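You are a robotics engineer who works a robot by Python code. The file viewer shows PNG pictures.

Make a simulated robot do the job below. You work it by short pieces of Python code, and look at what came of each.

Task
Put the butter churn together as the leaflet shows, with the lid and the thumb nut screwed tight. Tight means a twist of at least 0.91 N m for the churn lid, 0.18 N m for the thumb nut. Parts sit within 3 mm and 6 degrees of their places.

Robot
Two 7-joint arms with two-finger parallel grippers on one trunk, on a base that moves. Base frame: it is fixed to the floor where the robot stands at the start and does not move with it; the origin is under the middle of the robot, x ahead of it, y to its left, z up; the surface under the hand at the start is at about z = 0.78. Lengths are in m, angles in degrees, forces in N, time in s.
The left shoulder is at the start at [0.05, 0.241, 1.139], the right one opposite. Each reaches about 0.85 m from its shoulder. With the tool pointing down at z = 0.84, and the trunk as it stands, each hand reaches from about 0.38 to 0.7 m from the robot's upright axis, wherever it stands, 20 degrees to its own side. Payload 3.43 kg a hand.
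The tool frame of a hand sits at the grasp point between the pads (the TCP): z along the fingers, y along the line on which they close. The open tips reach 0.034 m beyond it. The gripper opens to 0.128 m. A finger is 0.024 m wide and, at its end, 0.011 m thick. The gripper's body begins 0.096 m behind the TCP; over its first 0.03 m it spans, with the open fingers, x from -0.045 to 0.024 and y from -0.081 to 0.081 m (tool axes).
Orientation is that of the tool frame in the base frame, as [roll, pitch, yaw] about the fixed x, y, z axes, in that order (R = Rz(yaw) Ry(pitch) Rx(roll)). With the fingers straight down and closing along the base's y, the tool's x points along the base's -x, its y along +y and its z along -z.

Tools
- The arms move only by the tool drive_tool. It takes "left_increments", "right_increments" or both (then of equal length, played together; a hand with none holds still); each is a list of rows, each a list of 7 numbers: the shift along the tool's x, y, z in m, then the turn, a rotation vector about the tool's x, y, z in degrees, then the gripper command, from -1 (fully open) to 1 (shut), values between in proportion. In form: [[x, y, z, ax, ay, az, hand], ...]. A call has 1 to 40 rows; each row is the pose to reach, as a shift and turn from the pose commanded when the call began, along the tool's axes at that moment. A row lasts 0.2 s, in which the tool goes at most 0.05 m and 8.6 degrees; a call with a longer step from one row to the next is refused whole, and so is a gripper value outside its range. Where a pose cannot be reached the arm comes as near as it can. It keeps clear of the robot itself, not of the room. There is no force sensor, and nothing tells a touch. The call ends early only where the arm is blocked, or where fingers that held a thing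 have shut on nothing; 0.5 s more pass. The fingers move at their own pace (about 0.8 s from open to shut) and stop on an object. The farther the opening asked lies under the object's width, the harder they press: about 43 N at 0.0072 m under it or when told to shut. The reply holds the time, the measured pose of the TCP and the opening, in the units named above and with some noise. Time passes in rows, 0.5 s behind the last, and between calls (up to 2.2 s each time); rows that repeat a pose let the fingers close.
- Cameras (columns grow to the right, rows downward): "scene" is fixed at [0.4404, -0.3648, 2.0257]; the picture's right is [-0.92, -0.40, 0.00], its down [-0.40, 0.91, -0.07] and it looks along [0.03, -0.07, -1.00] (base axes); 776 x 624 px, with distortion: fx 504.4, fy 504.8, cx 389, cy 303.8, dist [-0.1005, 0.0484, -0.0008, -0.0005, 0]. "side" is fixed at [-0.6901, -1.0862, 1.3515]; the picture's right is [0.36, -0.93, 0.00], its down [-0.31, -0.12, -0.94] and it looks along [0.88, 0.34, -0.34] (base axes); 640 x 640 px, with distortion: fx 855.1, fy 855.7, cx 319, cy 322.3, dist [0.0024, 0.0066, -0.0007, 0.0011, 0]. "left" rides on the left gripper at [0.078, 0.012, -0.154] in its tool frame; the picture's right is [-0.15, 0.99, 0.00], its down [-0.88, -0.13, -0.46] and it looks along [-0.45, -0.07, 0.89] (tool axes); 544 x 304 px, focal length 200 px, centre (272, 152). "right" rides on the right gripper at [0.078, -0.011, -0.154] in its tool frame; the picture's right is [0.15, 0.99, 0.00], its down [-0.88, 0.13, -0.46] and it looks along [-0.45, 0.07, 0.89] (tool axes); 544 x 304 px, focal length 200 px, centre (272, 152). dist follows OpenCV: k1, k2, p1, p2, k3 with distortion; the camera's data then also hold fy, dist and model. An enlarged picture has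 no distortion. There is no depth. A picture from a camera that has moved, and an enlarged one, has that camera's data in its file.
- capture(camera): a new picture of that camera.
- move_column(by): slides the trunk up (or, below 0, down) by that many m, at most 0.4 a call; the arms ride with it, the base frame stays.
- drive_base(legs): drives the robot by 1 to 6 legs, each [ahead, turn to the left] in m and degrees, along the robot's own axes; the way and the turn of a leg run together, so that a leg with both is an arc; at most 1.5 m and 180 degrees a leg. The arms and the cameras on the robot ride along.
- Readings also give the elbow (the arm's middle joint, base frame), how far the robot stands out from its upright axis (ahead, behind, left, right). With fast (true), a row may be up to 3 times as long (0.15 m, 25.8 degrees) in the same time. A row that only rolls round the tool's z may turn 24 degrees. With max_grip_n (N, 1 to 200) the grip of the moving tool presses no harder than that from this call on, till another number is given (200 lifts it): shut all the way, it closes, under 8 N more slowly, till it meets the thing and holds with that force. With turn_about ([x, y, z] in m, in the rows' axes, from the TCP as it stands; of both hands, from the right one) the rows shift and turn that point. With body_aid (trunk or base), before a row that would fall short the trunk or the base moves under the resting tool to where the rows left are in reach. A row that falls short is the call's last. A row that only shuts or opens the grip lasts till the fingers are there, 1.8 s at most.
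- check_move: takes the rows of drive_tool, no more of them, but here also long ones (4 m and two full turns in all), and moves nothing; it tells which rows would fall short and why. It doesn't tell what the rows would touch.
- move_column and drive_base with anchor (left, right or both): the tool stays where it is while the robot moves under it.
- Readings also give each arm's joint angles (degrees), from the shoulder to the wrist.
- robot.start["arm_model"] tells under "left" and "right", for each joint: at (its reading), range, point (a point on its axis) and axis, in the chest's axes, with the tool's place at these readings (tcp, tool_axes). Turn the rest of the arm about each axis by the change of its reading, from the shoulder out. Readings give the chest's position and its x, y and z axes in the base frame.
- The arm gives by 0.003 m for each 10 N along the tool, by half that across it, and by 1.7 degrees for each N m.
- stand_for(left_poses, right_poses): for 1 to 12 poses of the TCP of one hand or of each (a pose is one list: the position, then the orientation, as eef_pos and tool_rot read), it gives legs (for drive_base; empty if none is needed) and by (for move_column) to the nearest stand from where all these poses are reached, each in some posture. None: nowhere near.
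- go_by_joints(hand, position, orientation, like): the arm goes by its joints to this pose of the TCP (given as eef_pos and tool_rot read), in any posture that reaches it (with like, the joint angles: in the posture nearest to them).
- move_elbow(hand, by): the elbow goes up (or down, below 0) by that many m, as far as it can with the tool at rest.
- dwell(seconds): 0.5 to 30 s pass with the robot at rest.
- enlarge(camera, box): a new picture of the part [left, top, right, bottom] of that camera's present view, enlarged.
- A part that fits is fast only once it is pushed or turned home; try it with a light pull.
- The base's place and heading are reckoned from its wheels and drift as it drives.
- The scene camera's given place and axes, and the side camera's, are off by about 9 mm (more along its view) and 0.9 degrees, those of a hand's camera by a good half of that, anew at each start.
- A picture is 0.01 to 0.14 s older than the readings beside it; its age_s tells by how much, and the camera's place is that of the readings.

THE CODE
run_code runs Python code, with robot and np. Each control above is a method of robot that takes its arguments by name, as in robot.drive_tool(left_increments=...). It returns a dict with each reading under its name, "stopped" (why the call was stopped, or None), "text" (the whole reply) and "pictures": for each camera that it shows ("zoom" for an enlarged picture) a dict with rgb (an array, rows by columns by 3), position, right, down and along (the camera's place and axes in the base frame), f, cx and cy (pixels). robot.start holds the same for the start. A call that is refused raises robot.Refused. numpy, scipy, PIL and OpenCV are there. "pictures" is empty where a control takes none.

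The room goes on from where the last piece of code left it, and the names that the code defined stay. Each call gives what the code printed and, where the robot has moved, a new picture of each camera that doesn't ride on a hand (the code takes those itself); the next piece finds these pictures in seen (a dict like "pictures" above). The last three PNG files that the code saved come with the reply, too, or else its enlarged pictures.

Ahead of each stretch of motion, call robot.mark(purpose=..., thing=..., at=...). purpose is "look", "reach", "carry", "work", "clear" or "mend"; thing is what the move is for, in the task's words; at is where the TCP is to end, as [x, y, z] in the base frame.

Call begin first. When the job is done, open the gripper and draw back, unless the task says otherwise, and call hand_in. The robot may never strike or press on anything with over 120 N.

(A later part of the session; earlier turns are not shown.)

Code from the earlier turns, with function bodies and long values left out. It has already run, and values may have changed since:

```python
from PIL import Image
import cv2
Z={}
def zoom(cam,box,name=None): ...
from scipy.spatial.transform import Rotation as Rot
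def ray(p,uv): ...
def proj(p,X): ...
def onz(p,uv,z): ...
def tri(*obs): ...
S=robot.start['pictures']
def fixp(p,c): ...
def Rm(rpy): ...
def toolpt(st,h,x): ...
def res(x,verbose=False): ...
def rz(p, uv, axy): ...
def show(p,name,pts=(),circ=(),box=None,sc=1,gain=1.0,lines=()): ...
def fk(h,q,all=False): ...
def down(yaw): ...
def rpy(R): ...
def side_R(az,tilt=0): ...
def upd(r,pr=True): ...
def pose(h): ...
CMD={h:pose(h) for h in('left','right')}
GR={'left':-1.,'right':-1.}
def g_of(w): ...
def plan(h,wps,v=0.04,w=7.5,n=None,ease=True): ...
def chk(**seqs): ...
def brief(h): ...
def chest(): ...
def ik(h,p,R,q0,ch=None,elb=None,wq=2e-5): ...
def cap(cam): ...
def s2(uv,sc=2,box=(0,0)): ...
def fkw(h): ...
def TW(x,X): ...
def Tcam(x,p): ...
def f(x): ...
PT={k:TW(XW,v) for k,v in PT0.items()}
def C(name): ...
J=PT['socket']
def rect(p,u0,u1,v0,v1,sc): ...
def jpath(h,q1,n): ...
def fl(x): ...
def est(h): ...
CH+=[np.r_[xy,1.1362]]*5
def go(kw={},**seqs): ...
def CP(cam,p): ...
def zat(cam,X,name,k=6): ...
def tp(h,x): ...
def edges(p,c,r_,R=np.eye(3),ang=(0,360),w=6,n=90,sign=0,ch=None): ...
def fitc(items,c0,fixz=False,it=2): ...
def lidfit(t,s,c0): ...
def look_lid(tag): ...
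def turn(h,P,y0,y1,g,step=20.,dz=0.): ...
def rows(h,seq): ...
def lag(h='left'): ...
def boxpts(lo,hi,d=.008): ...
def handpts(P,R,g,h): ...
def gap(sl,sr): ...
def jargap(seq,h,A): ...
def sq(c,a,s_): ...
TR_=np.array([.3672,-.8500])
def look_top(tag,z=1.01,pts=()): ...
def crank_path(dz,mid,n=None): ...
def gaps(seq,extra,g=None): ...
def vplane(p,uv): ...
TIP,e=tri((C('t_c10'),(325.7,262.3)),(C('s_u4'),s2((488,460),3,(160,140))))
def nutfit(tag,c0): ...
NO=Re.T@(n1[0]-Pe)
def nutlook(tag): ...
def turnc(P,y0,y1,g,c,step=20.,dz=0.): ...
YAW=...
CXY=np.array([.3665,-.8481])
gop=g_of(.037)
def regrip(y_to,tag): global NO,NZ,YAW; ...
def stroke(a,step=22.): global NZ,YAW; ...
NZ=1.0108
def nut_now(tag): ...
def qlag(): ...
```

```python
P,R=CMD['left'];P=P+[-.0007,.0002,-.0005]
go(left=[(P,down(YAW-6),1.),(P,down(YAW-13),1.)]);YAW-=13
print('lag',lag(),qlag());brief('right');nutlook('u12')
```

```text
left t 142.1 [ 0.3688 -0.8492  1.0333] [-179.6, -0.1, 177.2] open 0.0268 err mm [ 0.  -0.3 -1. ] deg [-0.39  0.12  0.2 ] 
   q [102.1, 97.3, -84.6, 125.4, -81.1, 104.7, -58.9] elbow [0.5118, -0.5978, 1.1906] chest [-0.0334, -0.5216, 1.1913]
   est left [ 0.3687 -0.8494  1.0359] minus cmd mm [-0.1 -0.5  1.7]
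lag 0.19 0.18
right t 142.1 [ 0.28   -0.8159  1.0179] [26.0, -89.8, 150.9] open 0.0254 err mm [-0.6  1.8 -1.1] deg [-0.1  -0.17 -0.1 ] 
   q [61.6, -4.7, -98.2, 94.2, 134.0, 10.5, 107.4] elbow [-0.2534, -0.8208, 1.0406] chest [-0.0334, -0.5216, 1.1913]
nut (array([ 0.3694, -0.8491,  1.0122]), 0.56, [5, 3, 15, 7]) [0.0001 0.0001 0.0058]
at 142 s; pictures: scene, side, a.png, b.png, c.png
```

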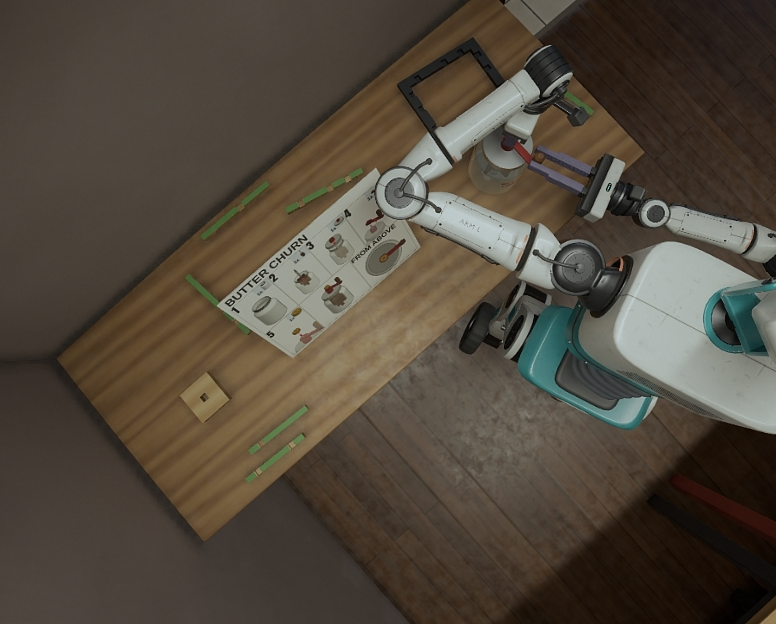

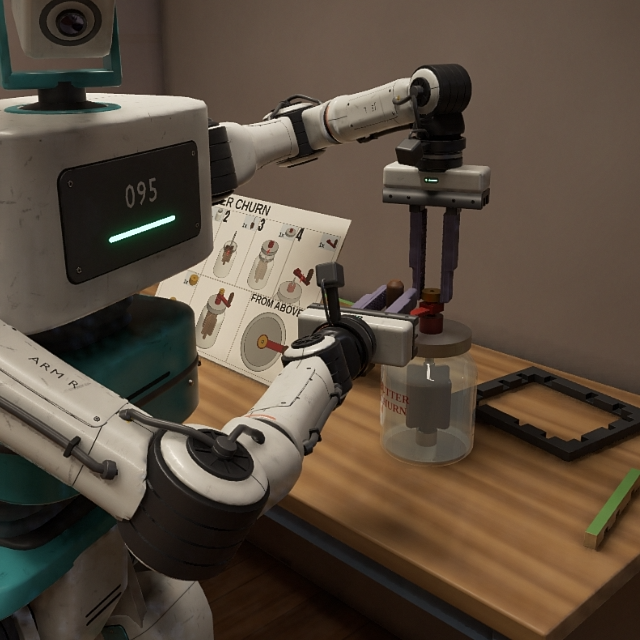

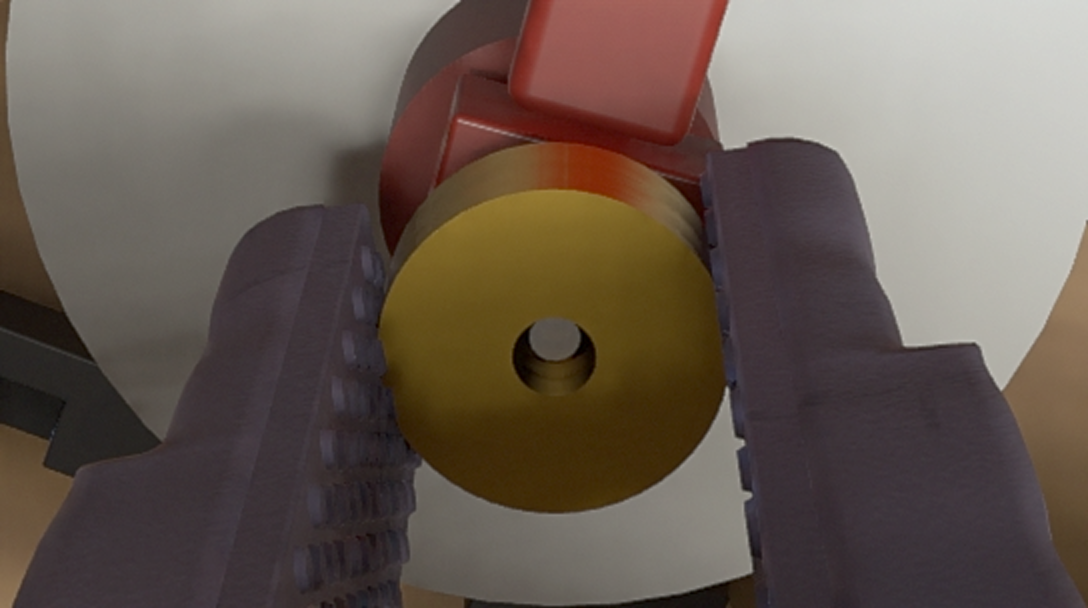

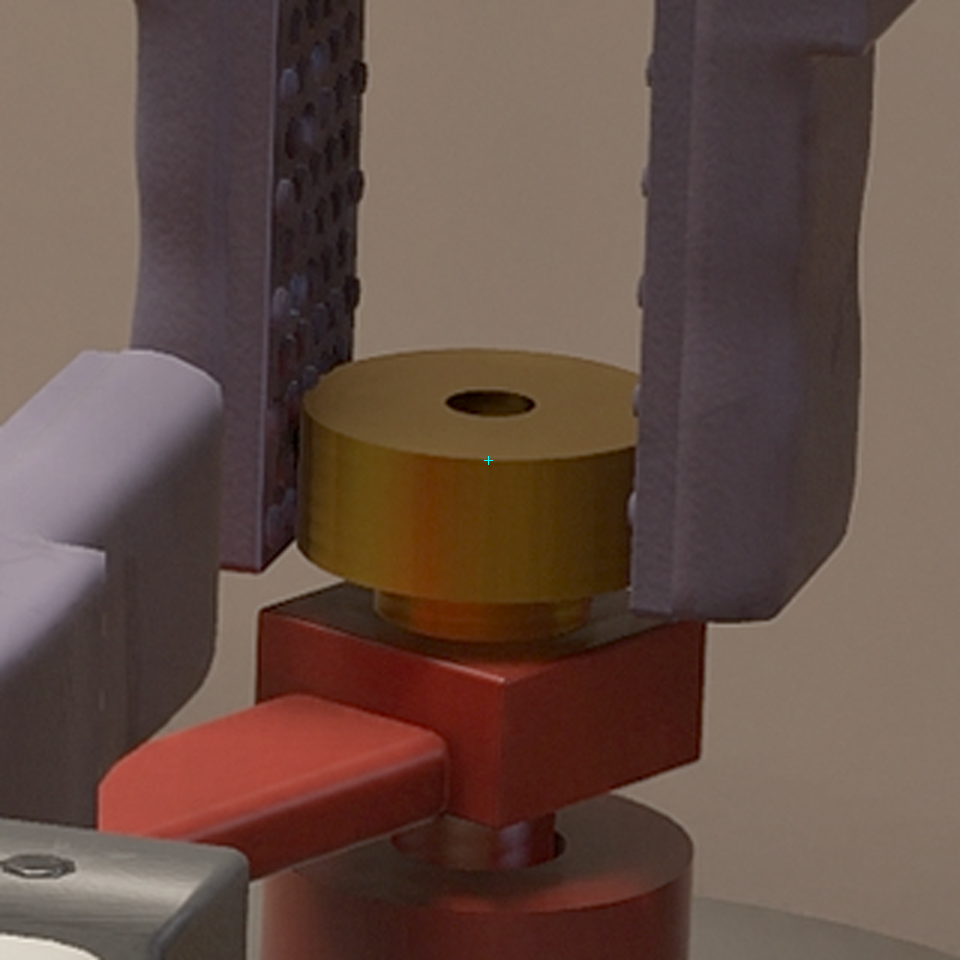

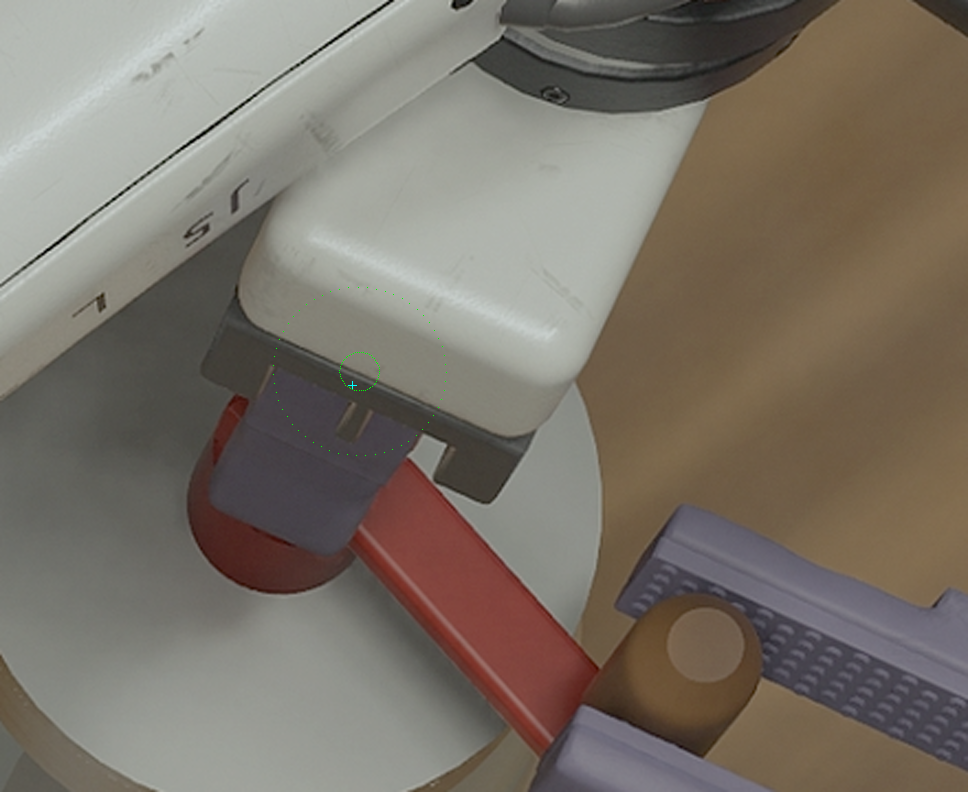

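```python
def rshift(a,b):
    o=[]
    for nm,bx in(('t_',(515,365,665,425)),('t_',(470,470,640,560)),('s_',(20,400,240,600))):
        A_,B_=[cv2.cvtColor(Z[nm+t]['rgb'],cv2.COLOR_RGB2GRAY)[bx[1]:bx[3],bx[0]:bx[2]].astype(np.float32) for t in(a,b)]
        try: o.append(cv2.findTransformECC(A_,B_,np.eye(2,3,dtype=np.float32),cv2.MOTION_TRANSLATION)[1][:,2].round(2))
        except Exception as e: o.append(None)
    return o
for t in('u7','u8','u9','u10','u11','u12'): print(t,rshift('u6',t))
P,R=CMD['left']
go(dict(max_grip_n=32),left=[(P,down(YAW-3),1.),(P,down(YAW-8),1.),(P,down(YAW-15),1.),(P,down(YAW-20),1.)]);YAW-=20
print('lag',lag(),qlag());brief('right');nutlook('u13');print(rshift('u6','u13'))
```

```text
u7 [array([0.64, 0.9 ], dtype=float32), array([0.41, 0.81], dtype=float32), array([-1.86, -0.85], dtype=float32)]
u8 [array([0.52, 0.78], dtype=float32), array([0.03, 0.79], dtype=float32), array([-2.02, -1.41], dtype=float32)]
u9 [array([0.24, 1.13], dtype=float32), array([0.03, 1.23], dtype=float32), array([-2.02, -0.18], dtype=float32)]
u10 [array([0.5 , 0.55], dtype=float32), array([-0.58,  0.28], dtype=float32), array([-1.03,  0.92], dtype=float32)]
u11 [array([0.14, 0.6 ], dtype=float32), array([-0.51,  0.88], dtype=float32), array([-2.05, -0.86], dtype=float32)]
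u12 [array([-0.19,  1.12], dtype=float32), array([-0.84,  1.38], dtype=float32), array([-1.94, -0.03], dtype=float32)]
left t 143.2 [ 0.369  -0.8495  1.0332] [-179.5, 0.2, 157.0] open 0.0264 err mm [ 0.2 -0.6 -1.1] deg [-0.54  0.01 -0.  ] 
   q [101.1, 97.4, -83.7, 125.3, -81.1, 104.5, -79.2] elbow [0.5152, -0.5972, 1.1884] chest [-0.0336, -0.5217, 1.1913]
   est left [ 0.3692 -0.8497  1.0358] minus cmd mm [ 0.5 -0.8  1.6]
lag 0.05 0.09
right t 143.2 [ 0.28   -0.8161  1.0181] [24.3, -89.6, 152.7] open 0.0254 err mm [-0.6  1.6 -0.9] deg [-0.18 -0.36 -0.  ] 
   q [61.6, -4.8, -98.1, 94.1, 134.0, 10.5, 107.4] elbow [-0.2534, -0.8208, 1.0406] chest [-0.0336, -0.5217, 1.1913]
nut (array([ 0.3701, -0.8493,  1.0127]), 0.38, [12, 0, 16, 5]) [ 0.0009 -0.      0.0063]
[array([0.77, 0.26], dtype=float32), array([0.27, 0.67], dtype=float32), array([-1.26, -0.28], dtype=float32)]
at 143 s; pictures: scene, side, a.png, b.png, c.png
```

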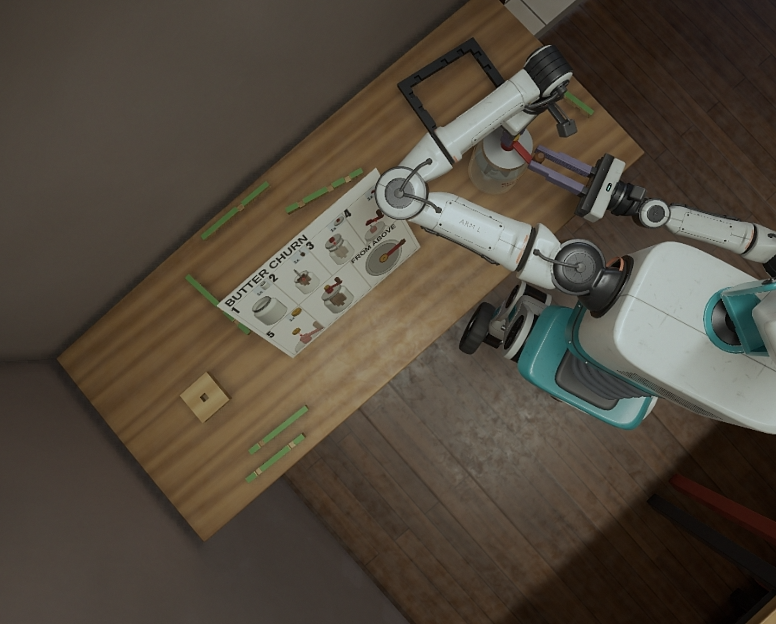

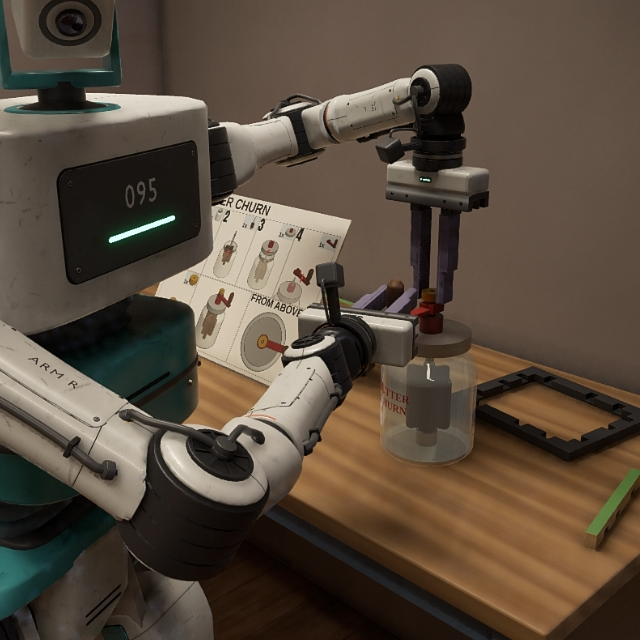

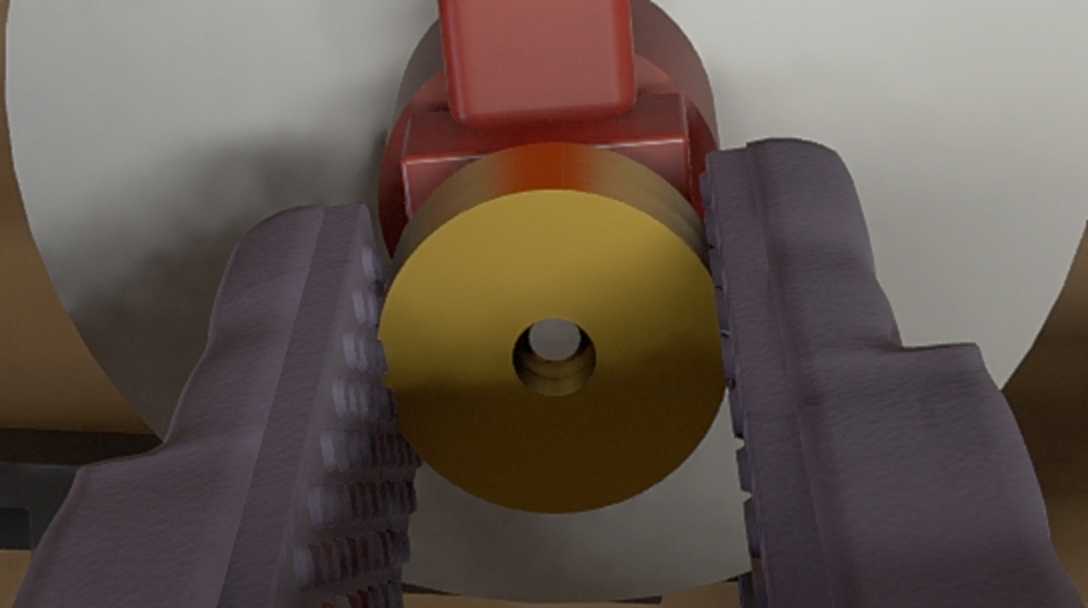

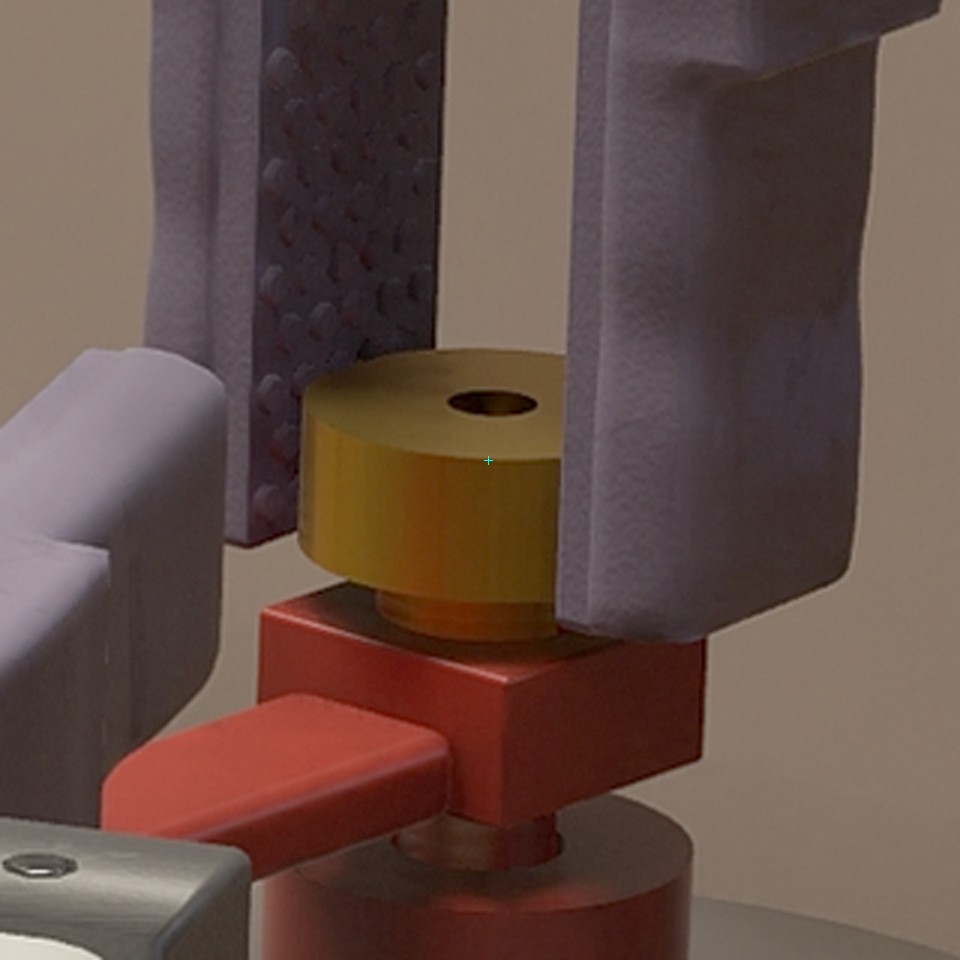

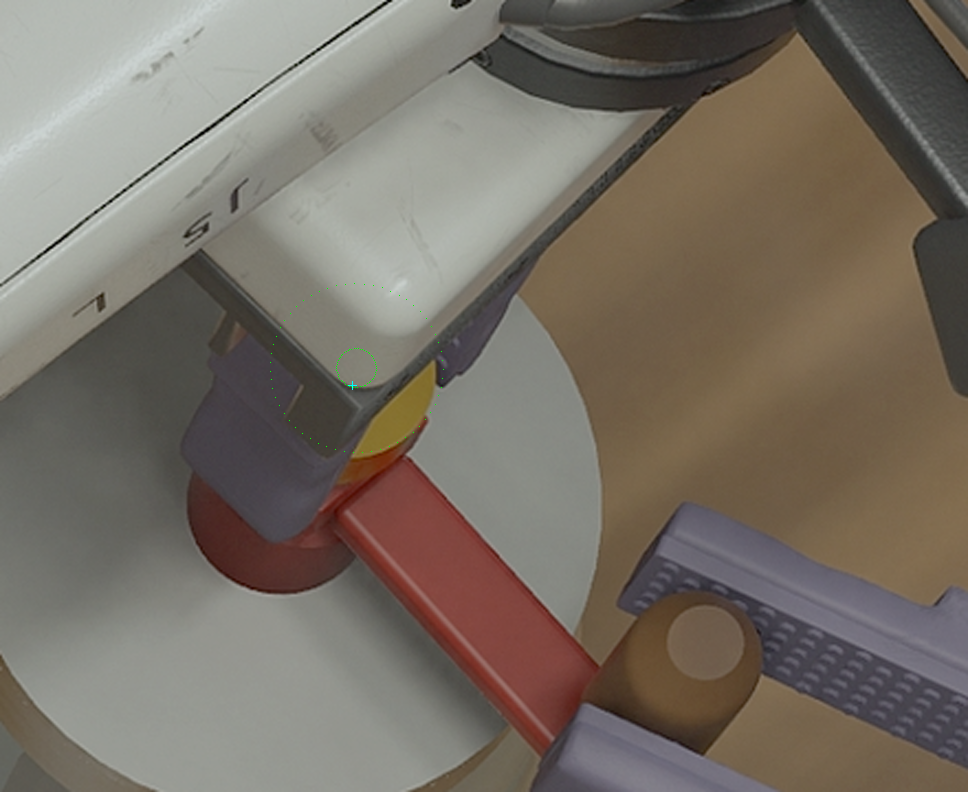

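```python
P,R=CMD['left']
for k,a in enumerate((42,43)):
    P=CMD['left'][0];go(dict(max_grip_n=26),left=turnc(P,YAW,YAW-a,1.,[.001,0],step=15,dz=-.0002));YAW-=a
    print('lag',lag(),qlag());brief('right')
    if lag()>.55: break
nutlook('u14');print(rshift('u6','u14'))
```

```text
left t 144.4 [ 0.3679 -0.8505  1.0341] [-179.8, 0.4, 114.9] open 0.0264 err mm [-0.4 -1.1  0. ] deg [-0.45  0.01 -0.1 ] 
   q [98.9, 97.1, -81.7, 125.2, -81.0, 104.2, -121.1] elbow [0.5147, -0.5985, 1.1905] chest [-0.0336, -0.5215, 1.1913]
   est left [ 0.3682 -0.8509  1.0362] minus cmd mm [-0.1 -1.5  2.1]
lag -0.05 0.01
right t 144.4 [ 0.2802 -0.8155  1.0181] [23.4, -89.8, 153.7] open 0.0255 err mm [-0.4  2.2 -0.9] deg [-0.09 -0.18  0.1 ] 
   q [61.5, -4.8, -98.1, 94.1, 134.0, 10.5, 107.4] elbow [-0.2534, -0.8208, 1.0406] chest [-0.0336, -0.5215, 1.1913]
left t 145.7 [ 0.3676 -0.8502  1.0339] [-179.8, 0.5, 72.2] open 0.0264 err mm [ 0.1 -0.8  0. ] deg [-0.41  0.34  0.2 ] 
   q [97.7, 97.2, -80.1, 125.2, -80.6, 104.2, -163.9] elbow [0.5123, -0.5981, 1.1883] chest [-0.0336, -0.5222, 1.1885]
   est left [ 0.3679 -0.8507  1.0375] minus cmd mm [ 0.3 -1.3  3.6]
lag 0.22 0.24
right t 145.7 [ 0.279  -0.8158  1.0178] [-11.9, -89.7, -170.6] open 0.0229 err mm [-1.6  1.9 -1.2] deg [ 0.05 -0.3   0.5 ] 
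   q [61.9, -4.7, -98.1, 94.4, 134.3, 10.2, 107.6] elbow [-0.2567, -0.8216, 1.0396] chest [-0.0336, -0.5222, 1.1885]
nut (array([ 0.3709, -0.8481,  1.013 ]), 0.27, [40, 6, 15, 50]) [0.0016 0.0011 0.0066]
[array([-3.67,  7.89], dtype=float32), array([-0.84,  2.92], dtype=float32), array([-5.44, -0.75], dtype=float32)]
at 146 s; pictures: scene, side, a.png, b.png, c.png
```

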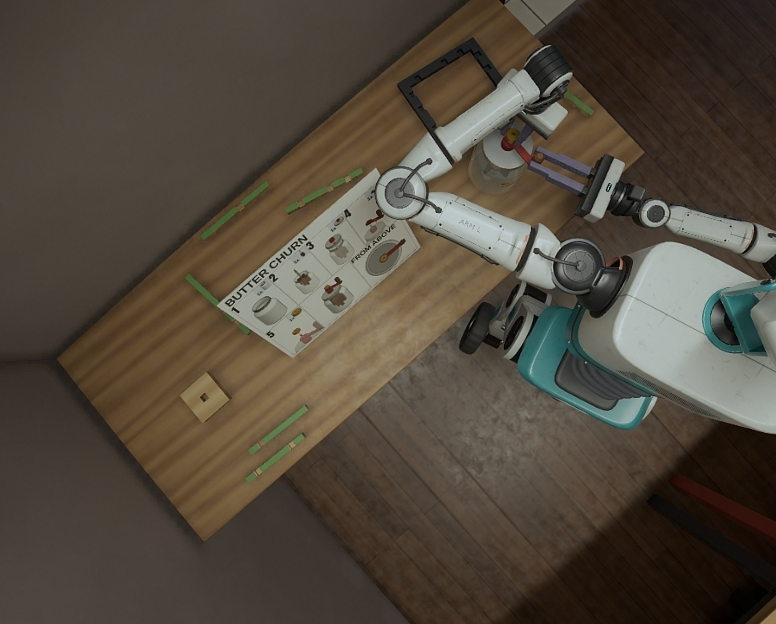

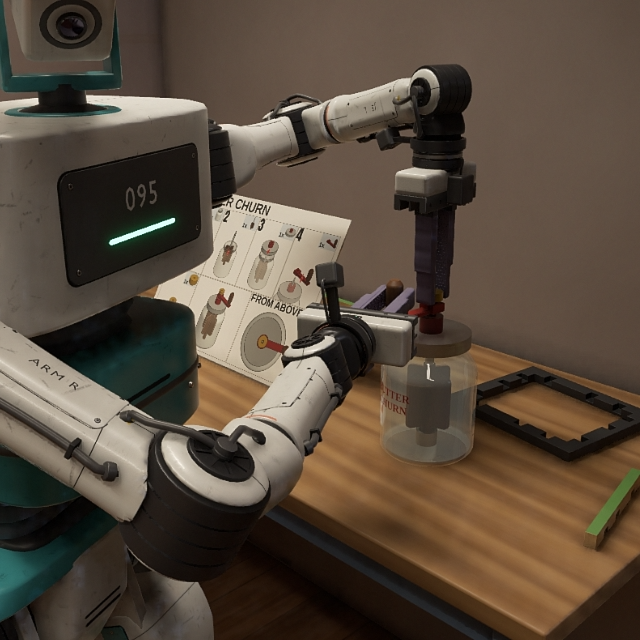

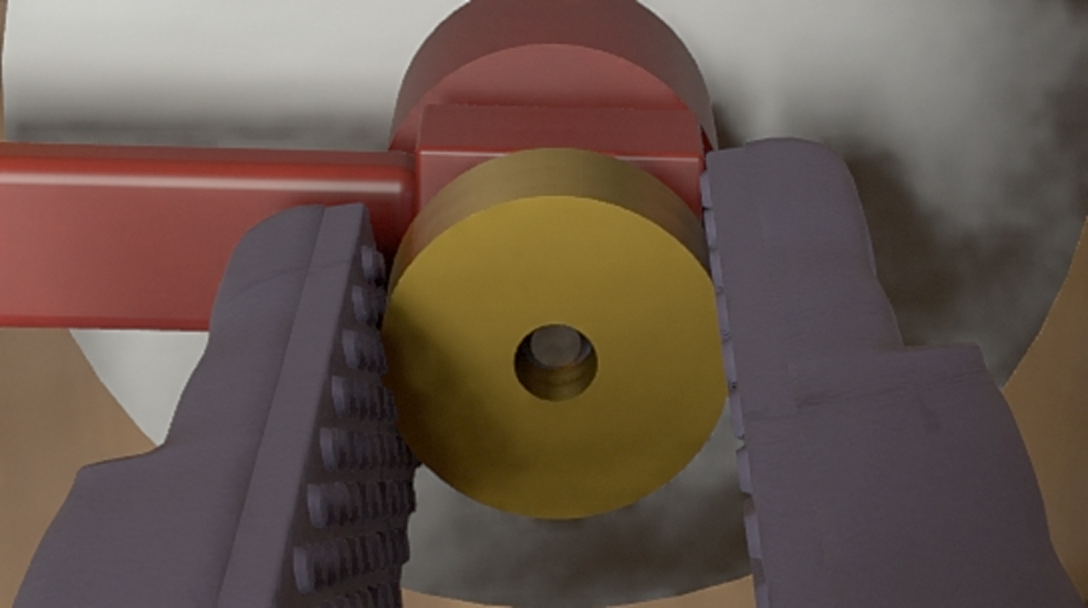

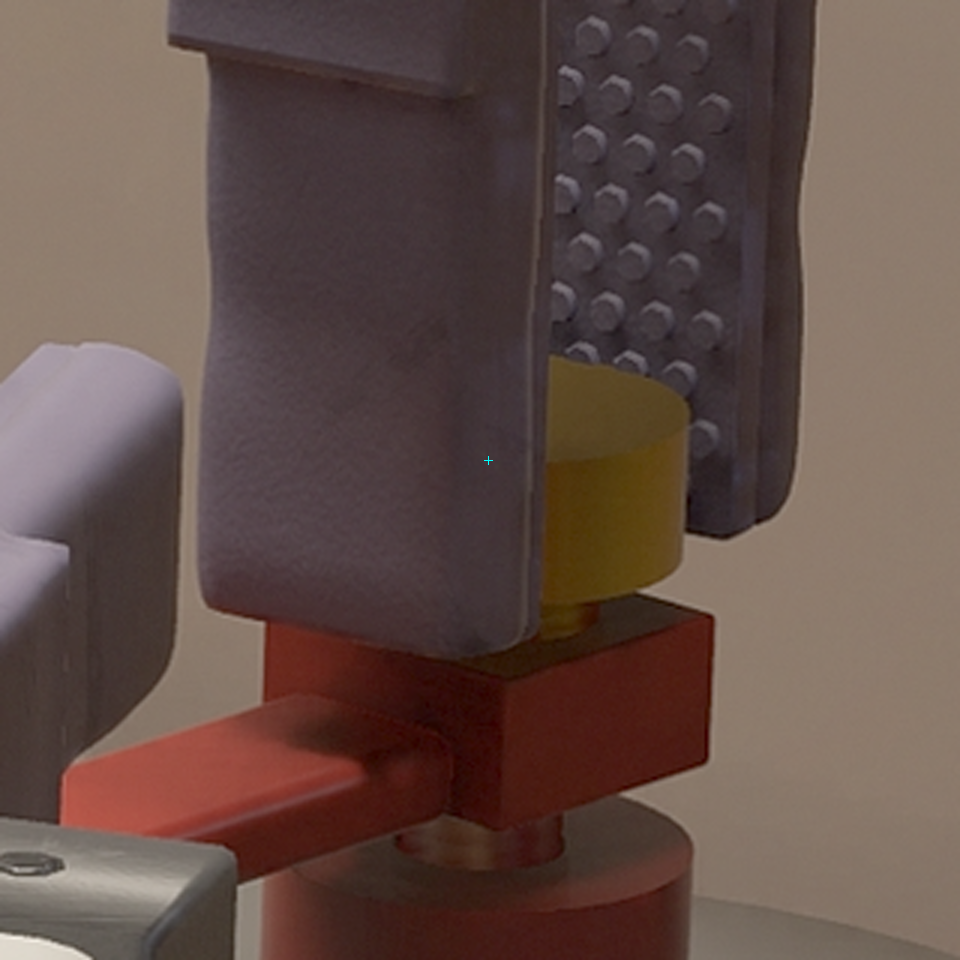

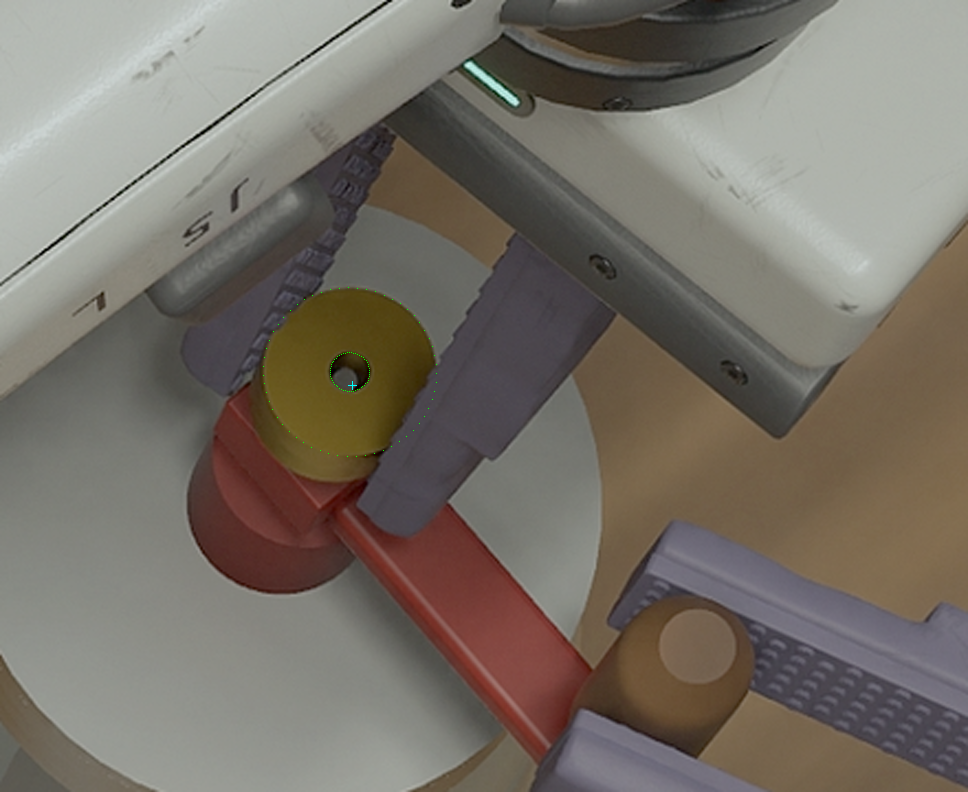

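```python
CH[:]=[np.array([-.0334,-.5217,1.1885])]*3
P,R=CMD['left']
go(dict(max_grip_n=200),left=[(P,down(YAW-.3),1.),(P,down(YAW-.8),1.),(P,down(YAW-1.6),1.),(P,down(YAW-3),1.)]);YAW-=3
print('lag',lag(),qlag());brief('right');nutlook('u15');print(rshift('u6','u15'))
```

```text
left t 147.0 [ 0.3669 -0.8509  1.0344] [-180.0, 0.8, 69.6] open 0.0263 err mm [-0.6 -1.5  0.5] deg [-0.75  0.28  0.6 ] 
   q [97.5, 97.3, -80.0, 125.3, -80.7, 104.0, -166.5] elbow [0.5123, -0.5981, 1.1883] chest [-0.0336, -0.5221, 1.1885]
   est left [ 0.3673 -0.8512  1.0334] minus cmd mm [-0.2 -1.7 -0.5]
lag 0.63 0.67
right t 147.0 [ 0.2805 -0.8146  1.0188] [-13.5, -89.7, -169.1] open 0.023 err mm [-0.1  3.1 -0.2] deg [ 0.06 -0.29  0.4 ] 
   q [61.8, -4.8, -98.1, 94.3, 134.2, 10.2, 107.6] elbow [-0.2566, -0.8238, 1.0399] chest [-0.0336, -0.5221, 1.1885]
nut (array([ 0.3705, -0.8501,  1.0101]), 0.31, [40, 10, 30, 50]) [ 0.0012 -0.0009  0.0037]
[array([-4.81,  7.42], dtype=float32), array([-2.87,  4.35], dtype=float32), array([-7.66, -2.04], dtype=float32)]
at 147 s; pictures: scene, side, a.png, b.png, c.png
```

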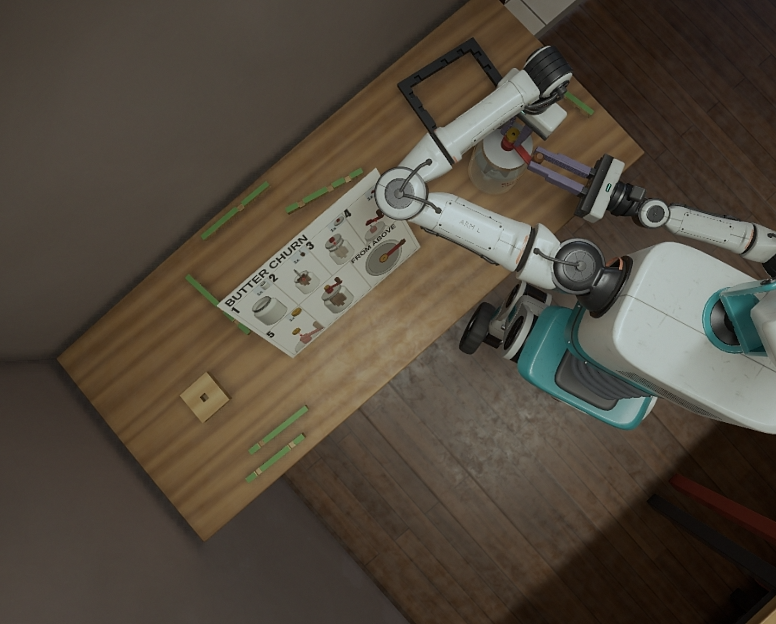

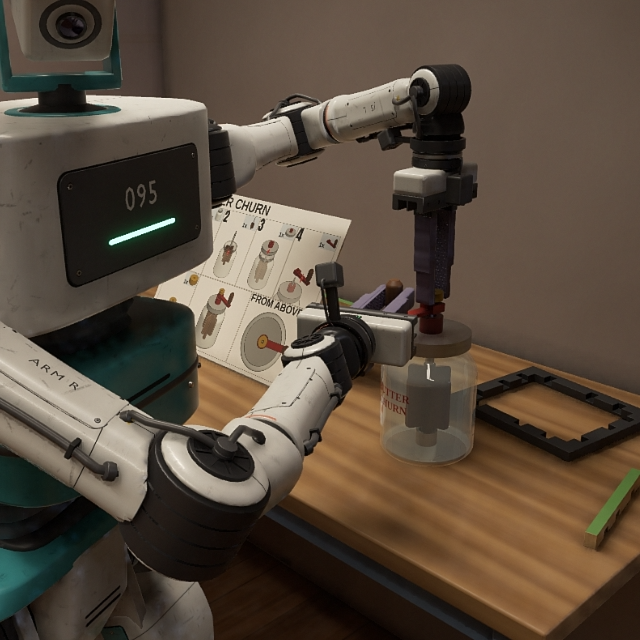

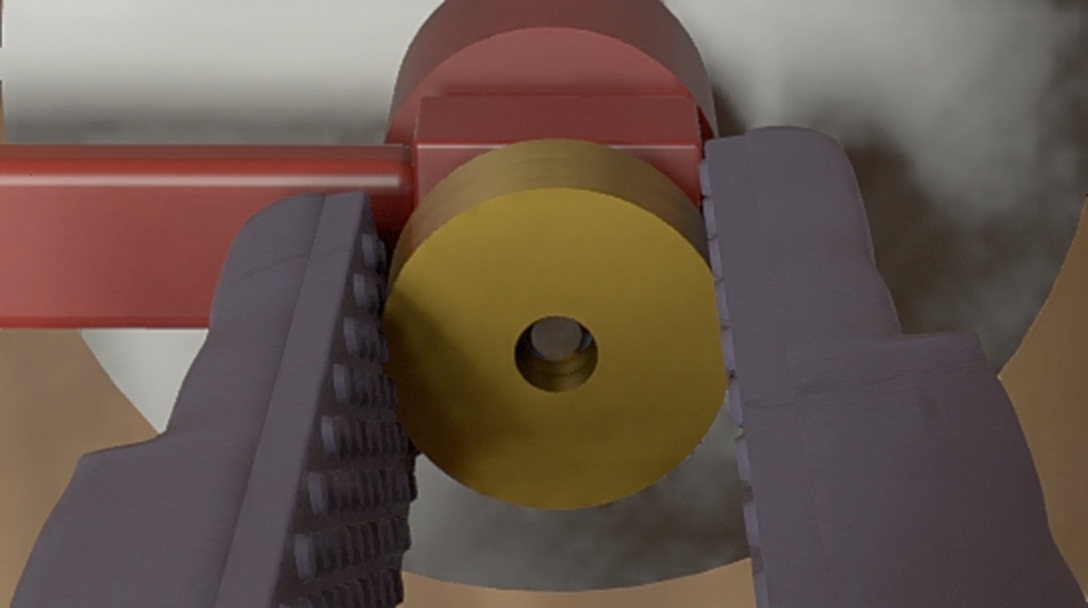

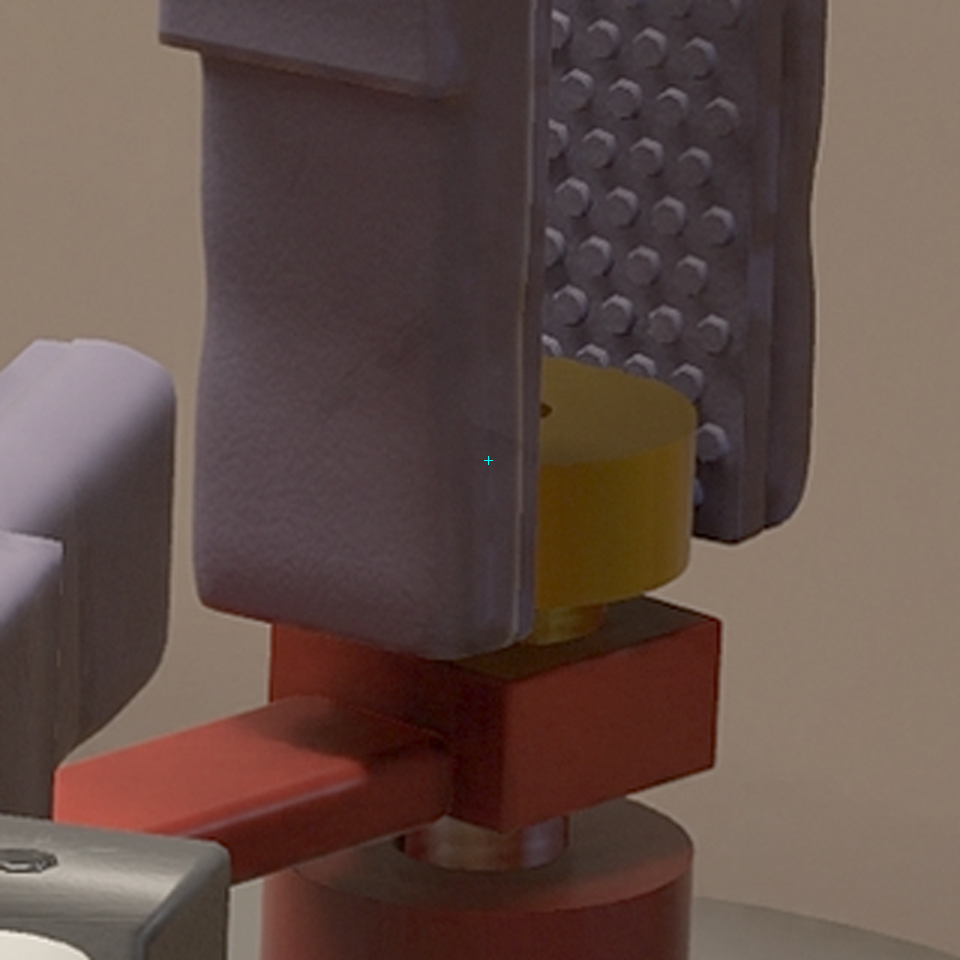

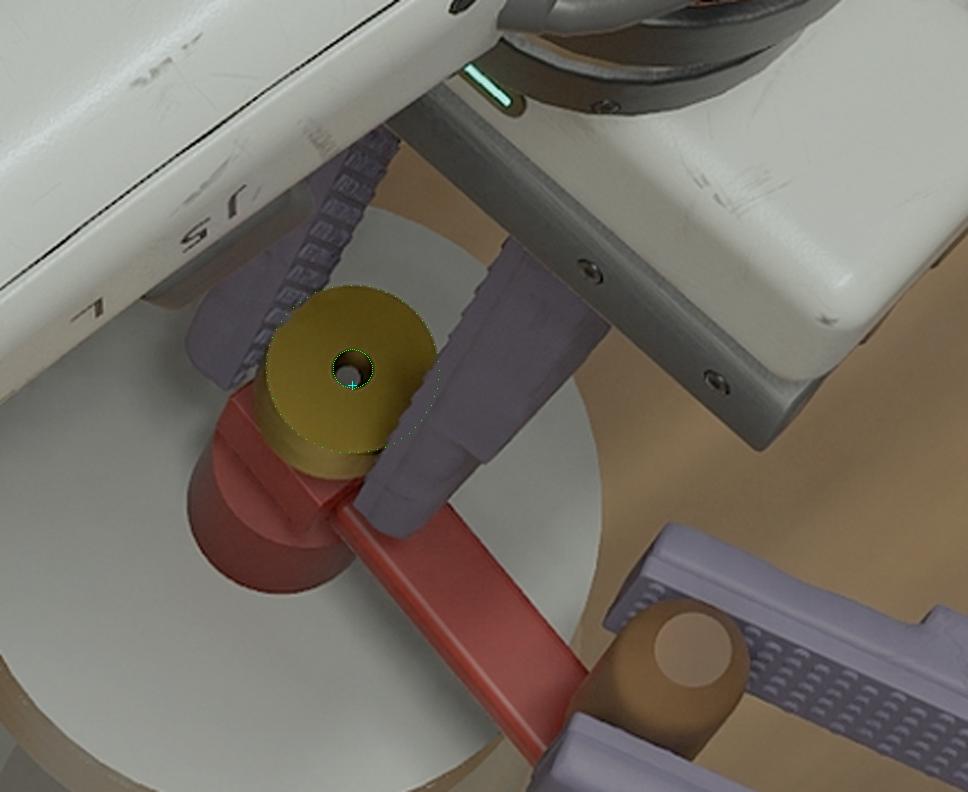

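```python
P,R=CMD['left'];Pr,Rr=CMD['right']
robot.mark(purpose='clear',thing='thumb nut',at=[.49,-.86,1.11])
gl,gr=g_of(.044),g_of(.05);GR0=dict(GR);GR.update(left=gl,right=gr)
sL=[(P,R,gl),(P+[0,0,.004],R,gl)]+plan('left',[(P+[.003,0,.04],down(YAW+3)),([.49,-.86,1.11],down(YAW+25),-1.)],n=8)
sR=[(Pr,Rr,gr),(Pr,Rr,gr)]+plan('right',[(Pr-Rr[:,2]*.05,Rr),(Pr-Rr[:,2]*.13,Rr,-1.)],n=8)
GR.update(GR0)
print(gap(sL,sR),jargap(sL,'left',TR_))
if 'every row' in chk(left=sL,right=sR)['text']: go(left=sL,right=sR)
p=zat('side',[TIP[0],TIP[1],.905],'s_f1',2.9);show(p,'a',gain=1.4,sc=1.4)
p=zat('side',[TIP[0]-.02,TIP[1]+.01,.985],'s_f2',6);show(p,'b',gain=1.4,sc=1.5)
p=zat('scene',[TIP[0]-.01,TIP[1],.97],'t_f2',6);show(p,'c',gain=1.4,sc=1.3)
```

```text
[0.018, 0.019, 0.03, 0.053, 0.078, 0.114, 0.154, 0.196, 0.225, 0.237] [0.016, 0.016, 0.018, 0.037, 0.05, 0.059, 0.065, 0.071, 0.077, 0.08]
every row is in reach
left t 149.9 [ 0.4899 -0.8604  1.1082] [-179.7, 0.0, 94.2] open 0.1283 err mm [-0.1 -0.4 -1.8] deg [-0.02  0.3   0.2 ] 
   q [73.7, 98.7, -47.7, 100.1, -82.2, 115.1, -166.9] elbow [0.5126, -0.59, 1.2127] chest [-0.033, -0.5211, 1.1929]
right t 149.9 [ 0.1514 -0.8114  1.0168] [-145.2, -89.9, -38.0] open 0.1279 err mm [ 0.6 -0.5 -2.2] deg [ 0.06  0.08 -0.2 ] 
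   q [59.8, 19.8, -96.9, 116.0, 130.5, 7.3, 106.7] elbow [-0.3843, -0.8007, 1.0395] chest [-0.033, -0.5211, 1.1929]
   est left [ 0.4902 -0.8605  1.1064] minus cmd mm [ 0.2 -0.5 -3.6]
   est right [ 0.1507 -0.8103  1.0153] minus cmd mm [-0.1  0.6 -3.7]
at 150 s; pictures: scene, side, a.png, b.png, c.png
```

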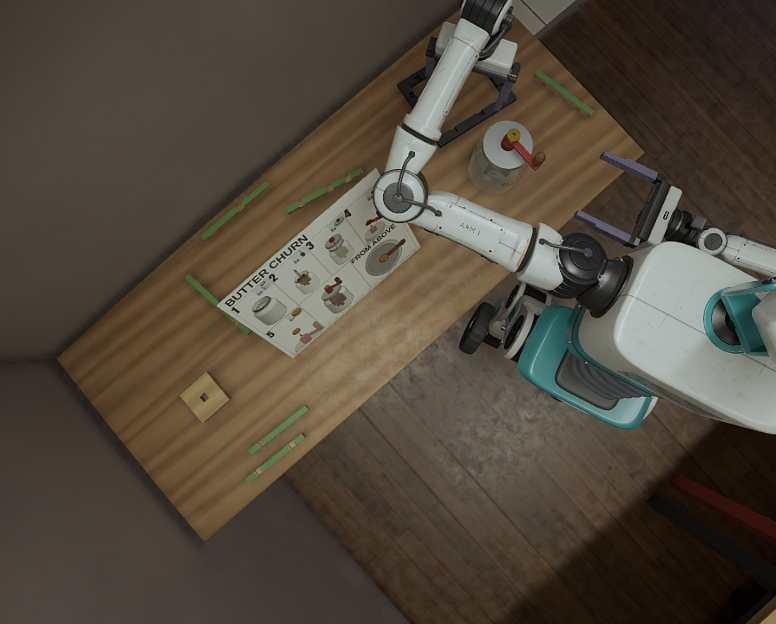

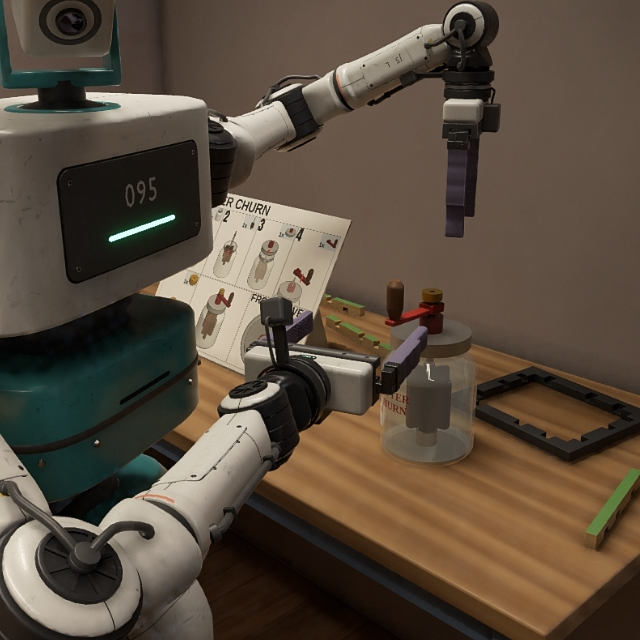

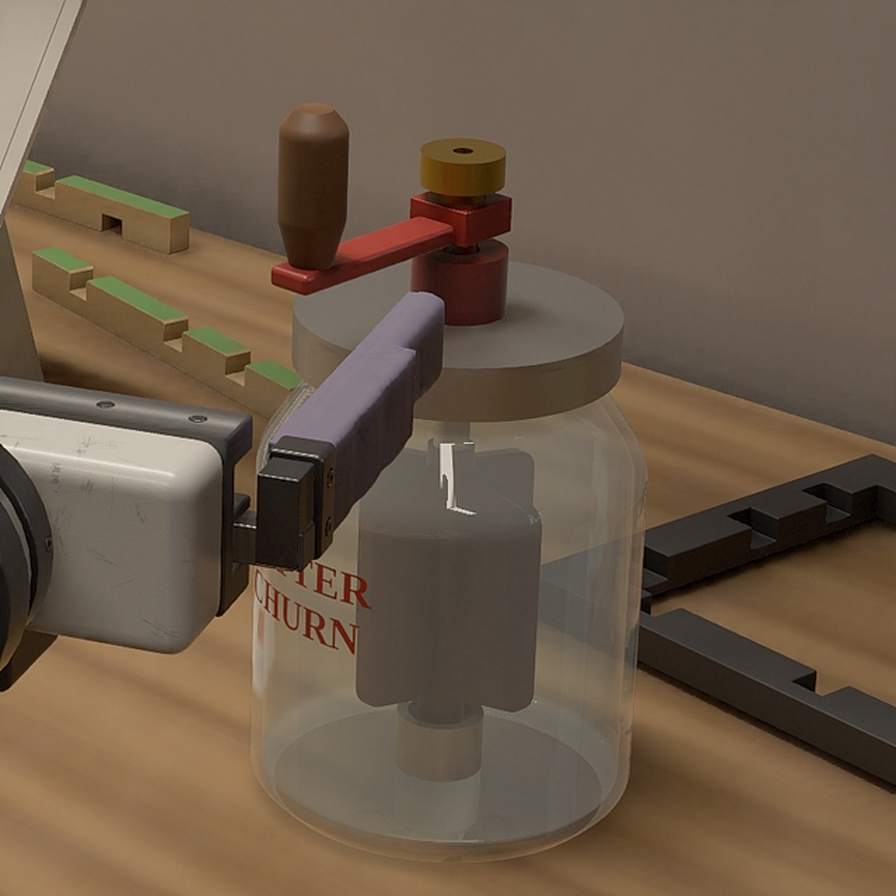

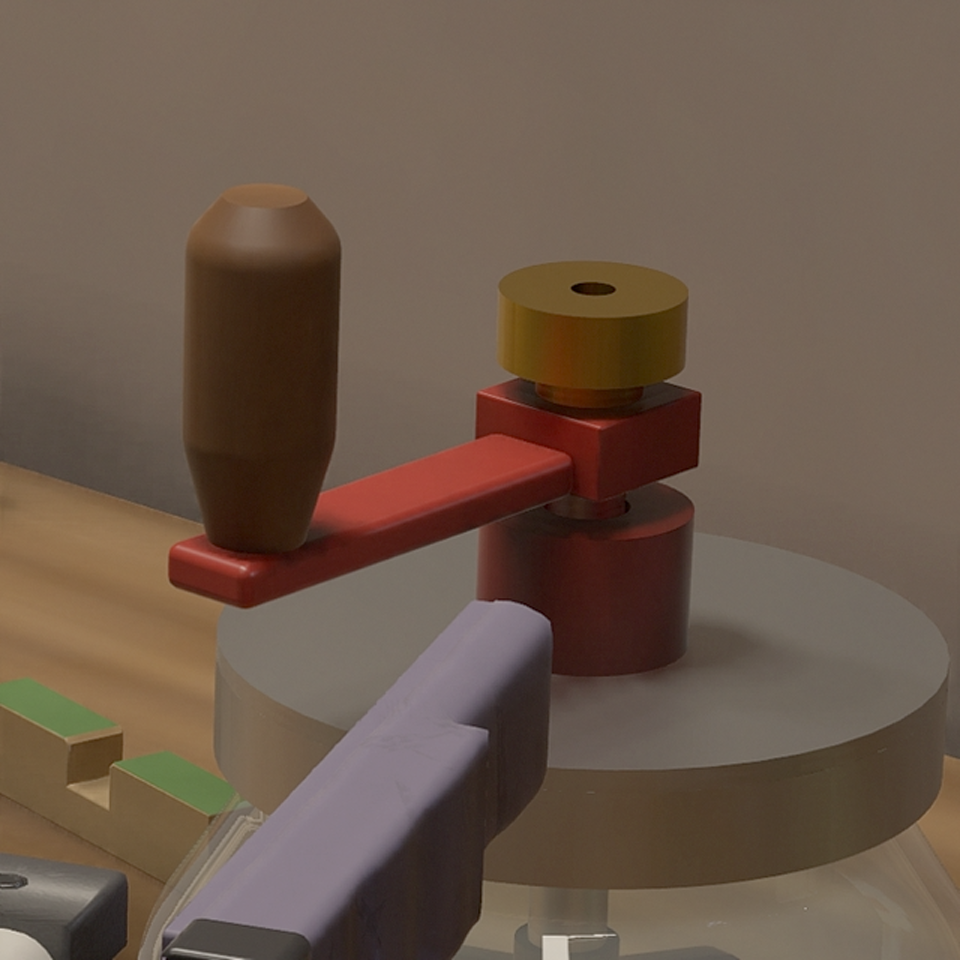

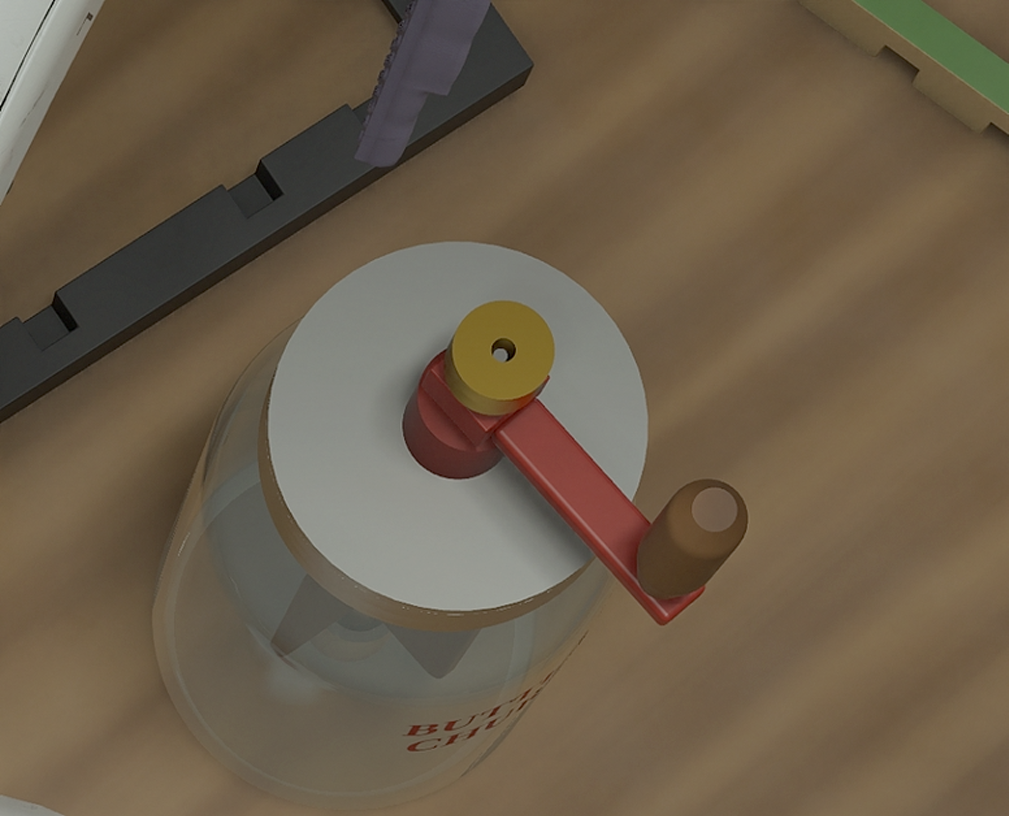

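```python
nf=nutfit('f2',np.r_[TIP[:2],1.0102]);print('nut top',nf)
lf=fitc([(C('s_f2'),-.022,.055,dict(ang=(190,340),w=5)),(C('t_f2'),-.022,.055,dict(n=180,w=4))],[.3702,-.8496,.9768]);print('lid hub top',lf)
kn,e=tri((C('t_f2'),s2((714,509),1.3)),(C('s_f2'),s2((265,196),1.5)));print('knob',kn,e,'radius',np.linalg.norm((kn-nf[0])[:2]),'over crank top',kn[2]-(nf[0][2]-.016),'was',PT['knobtop'][2]-PT['crankhole'][2])
print('jar moved',np.linalg.norm((lf[0]-J)[:2]))
a_=S['scene']['rgb'];b_=cap('scene')['rgb']
Image.fromarray(((a_.astype(int)+b_)//2).astype(np.uint8)).resize((1164,936)).save('a.png')
```

```text
nut top (array([ 0.3693, -0.8492,  1.0104]), 0.25, [40, 40, 89, 50])
lid hub top (array([ 0.3694, -0.8492,  0.9771]), 0.43, [90, 171])
knob [ 0.3034 -0.8161  1.0402] [0.0001, 0.0001] radius 0.0737877561923869 over crank top 0.04582427048670401 was 0.04530634068127881
jar moved 0.0074768975571971085
at 150 s; pictures: a.png
```

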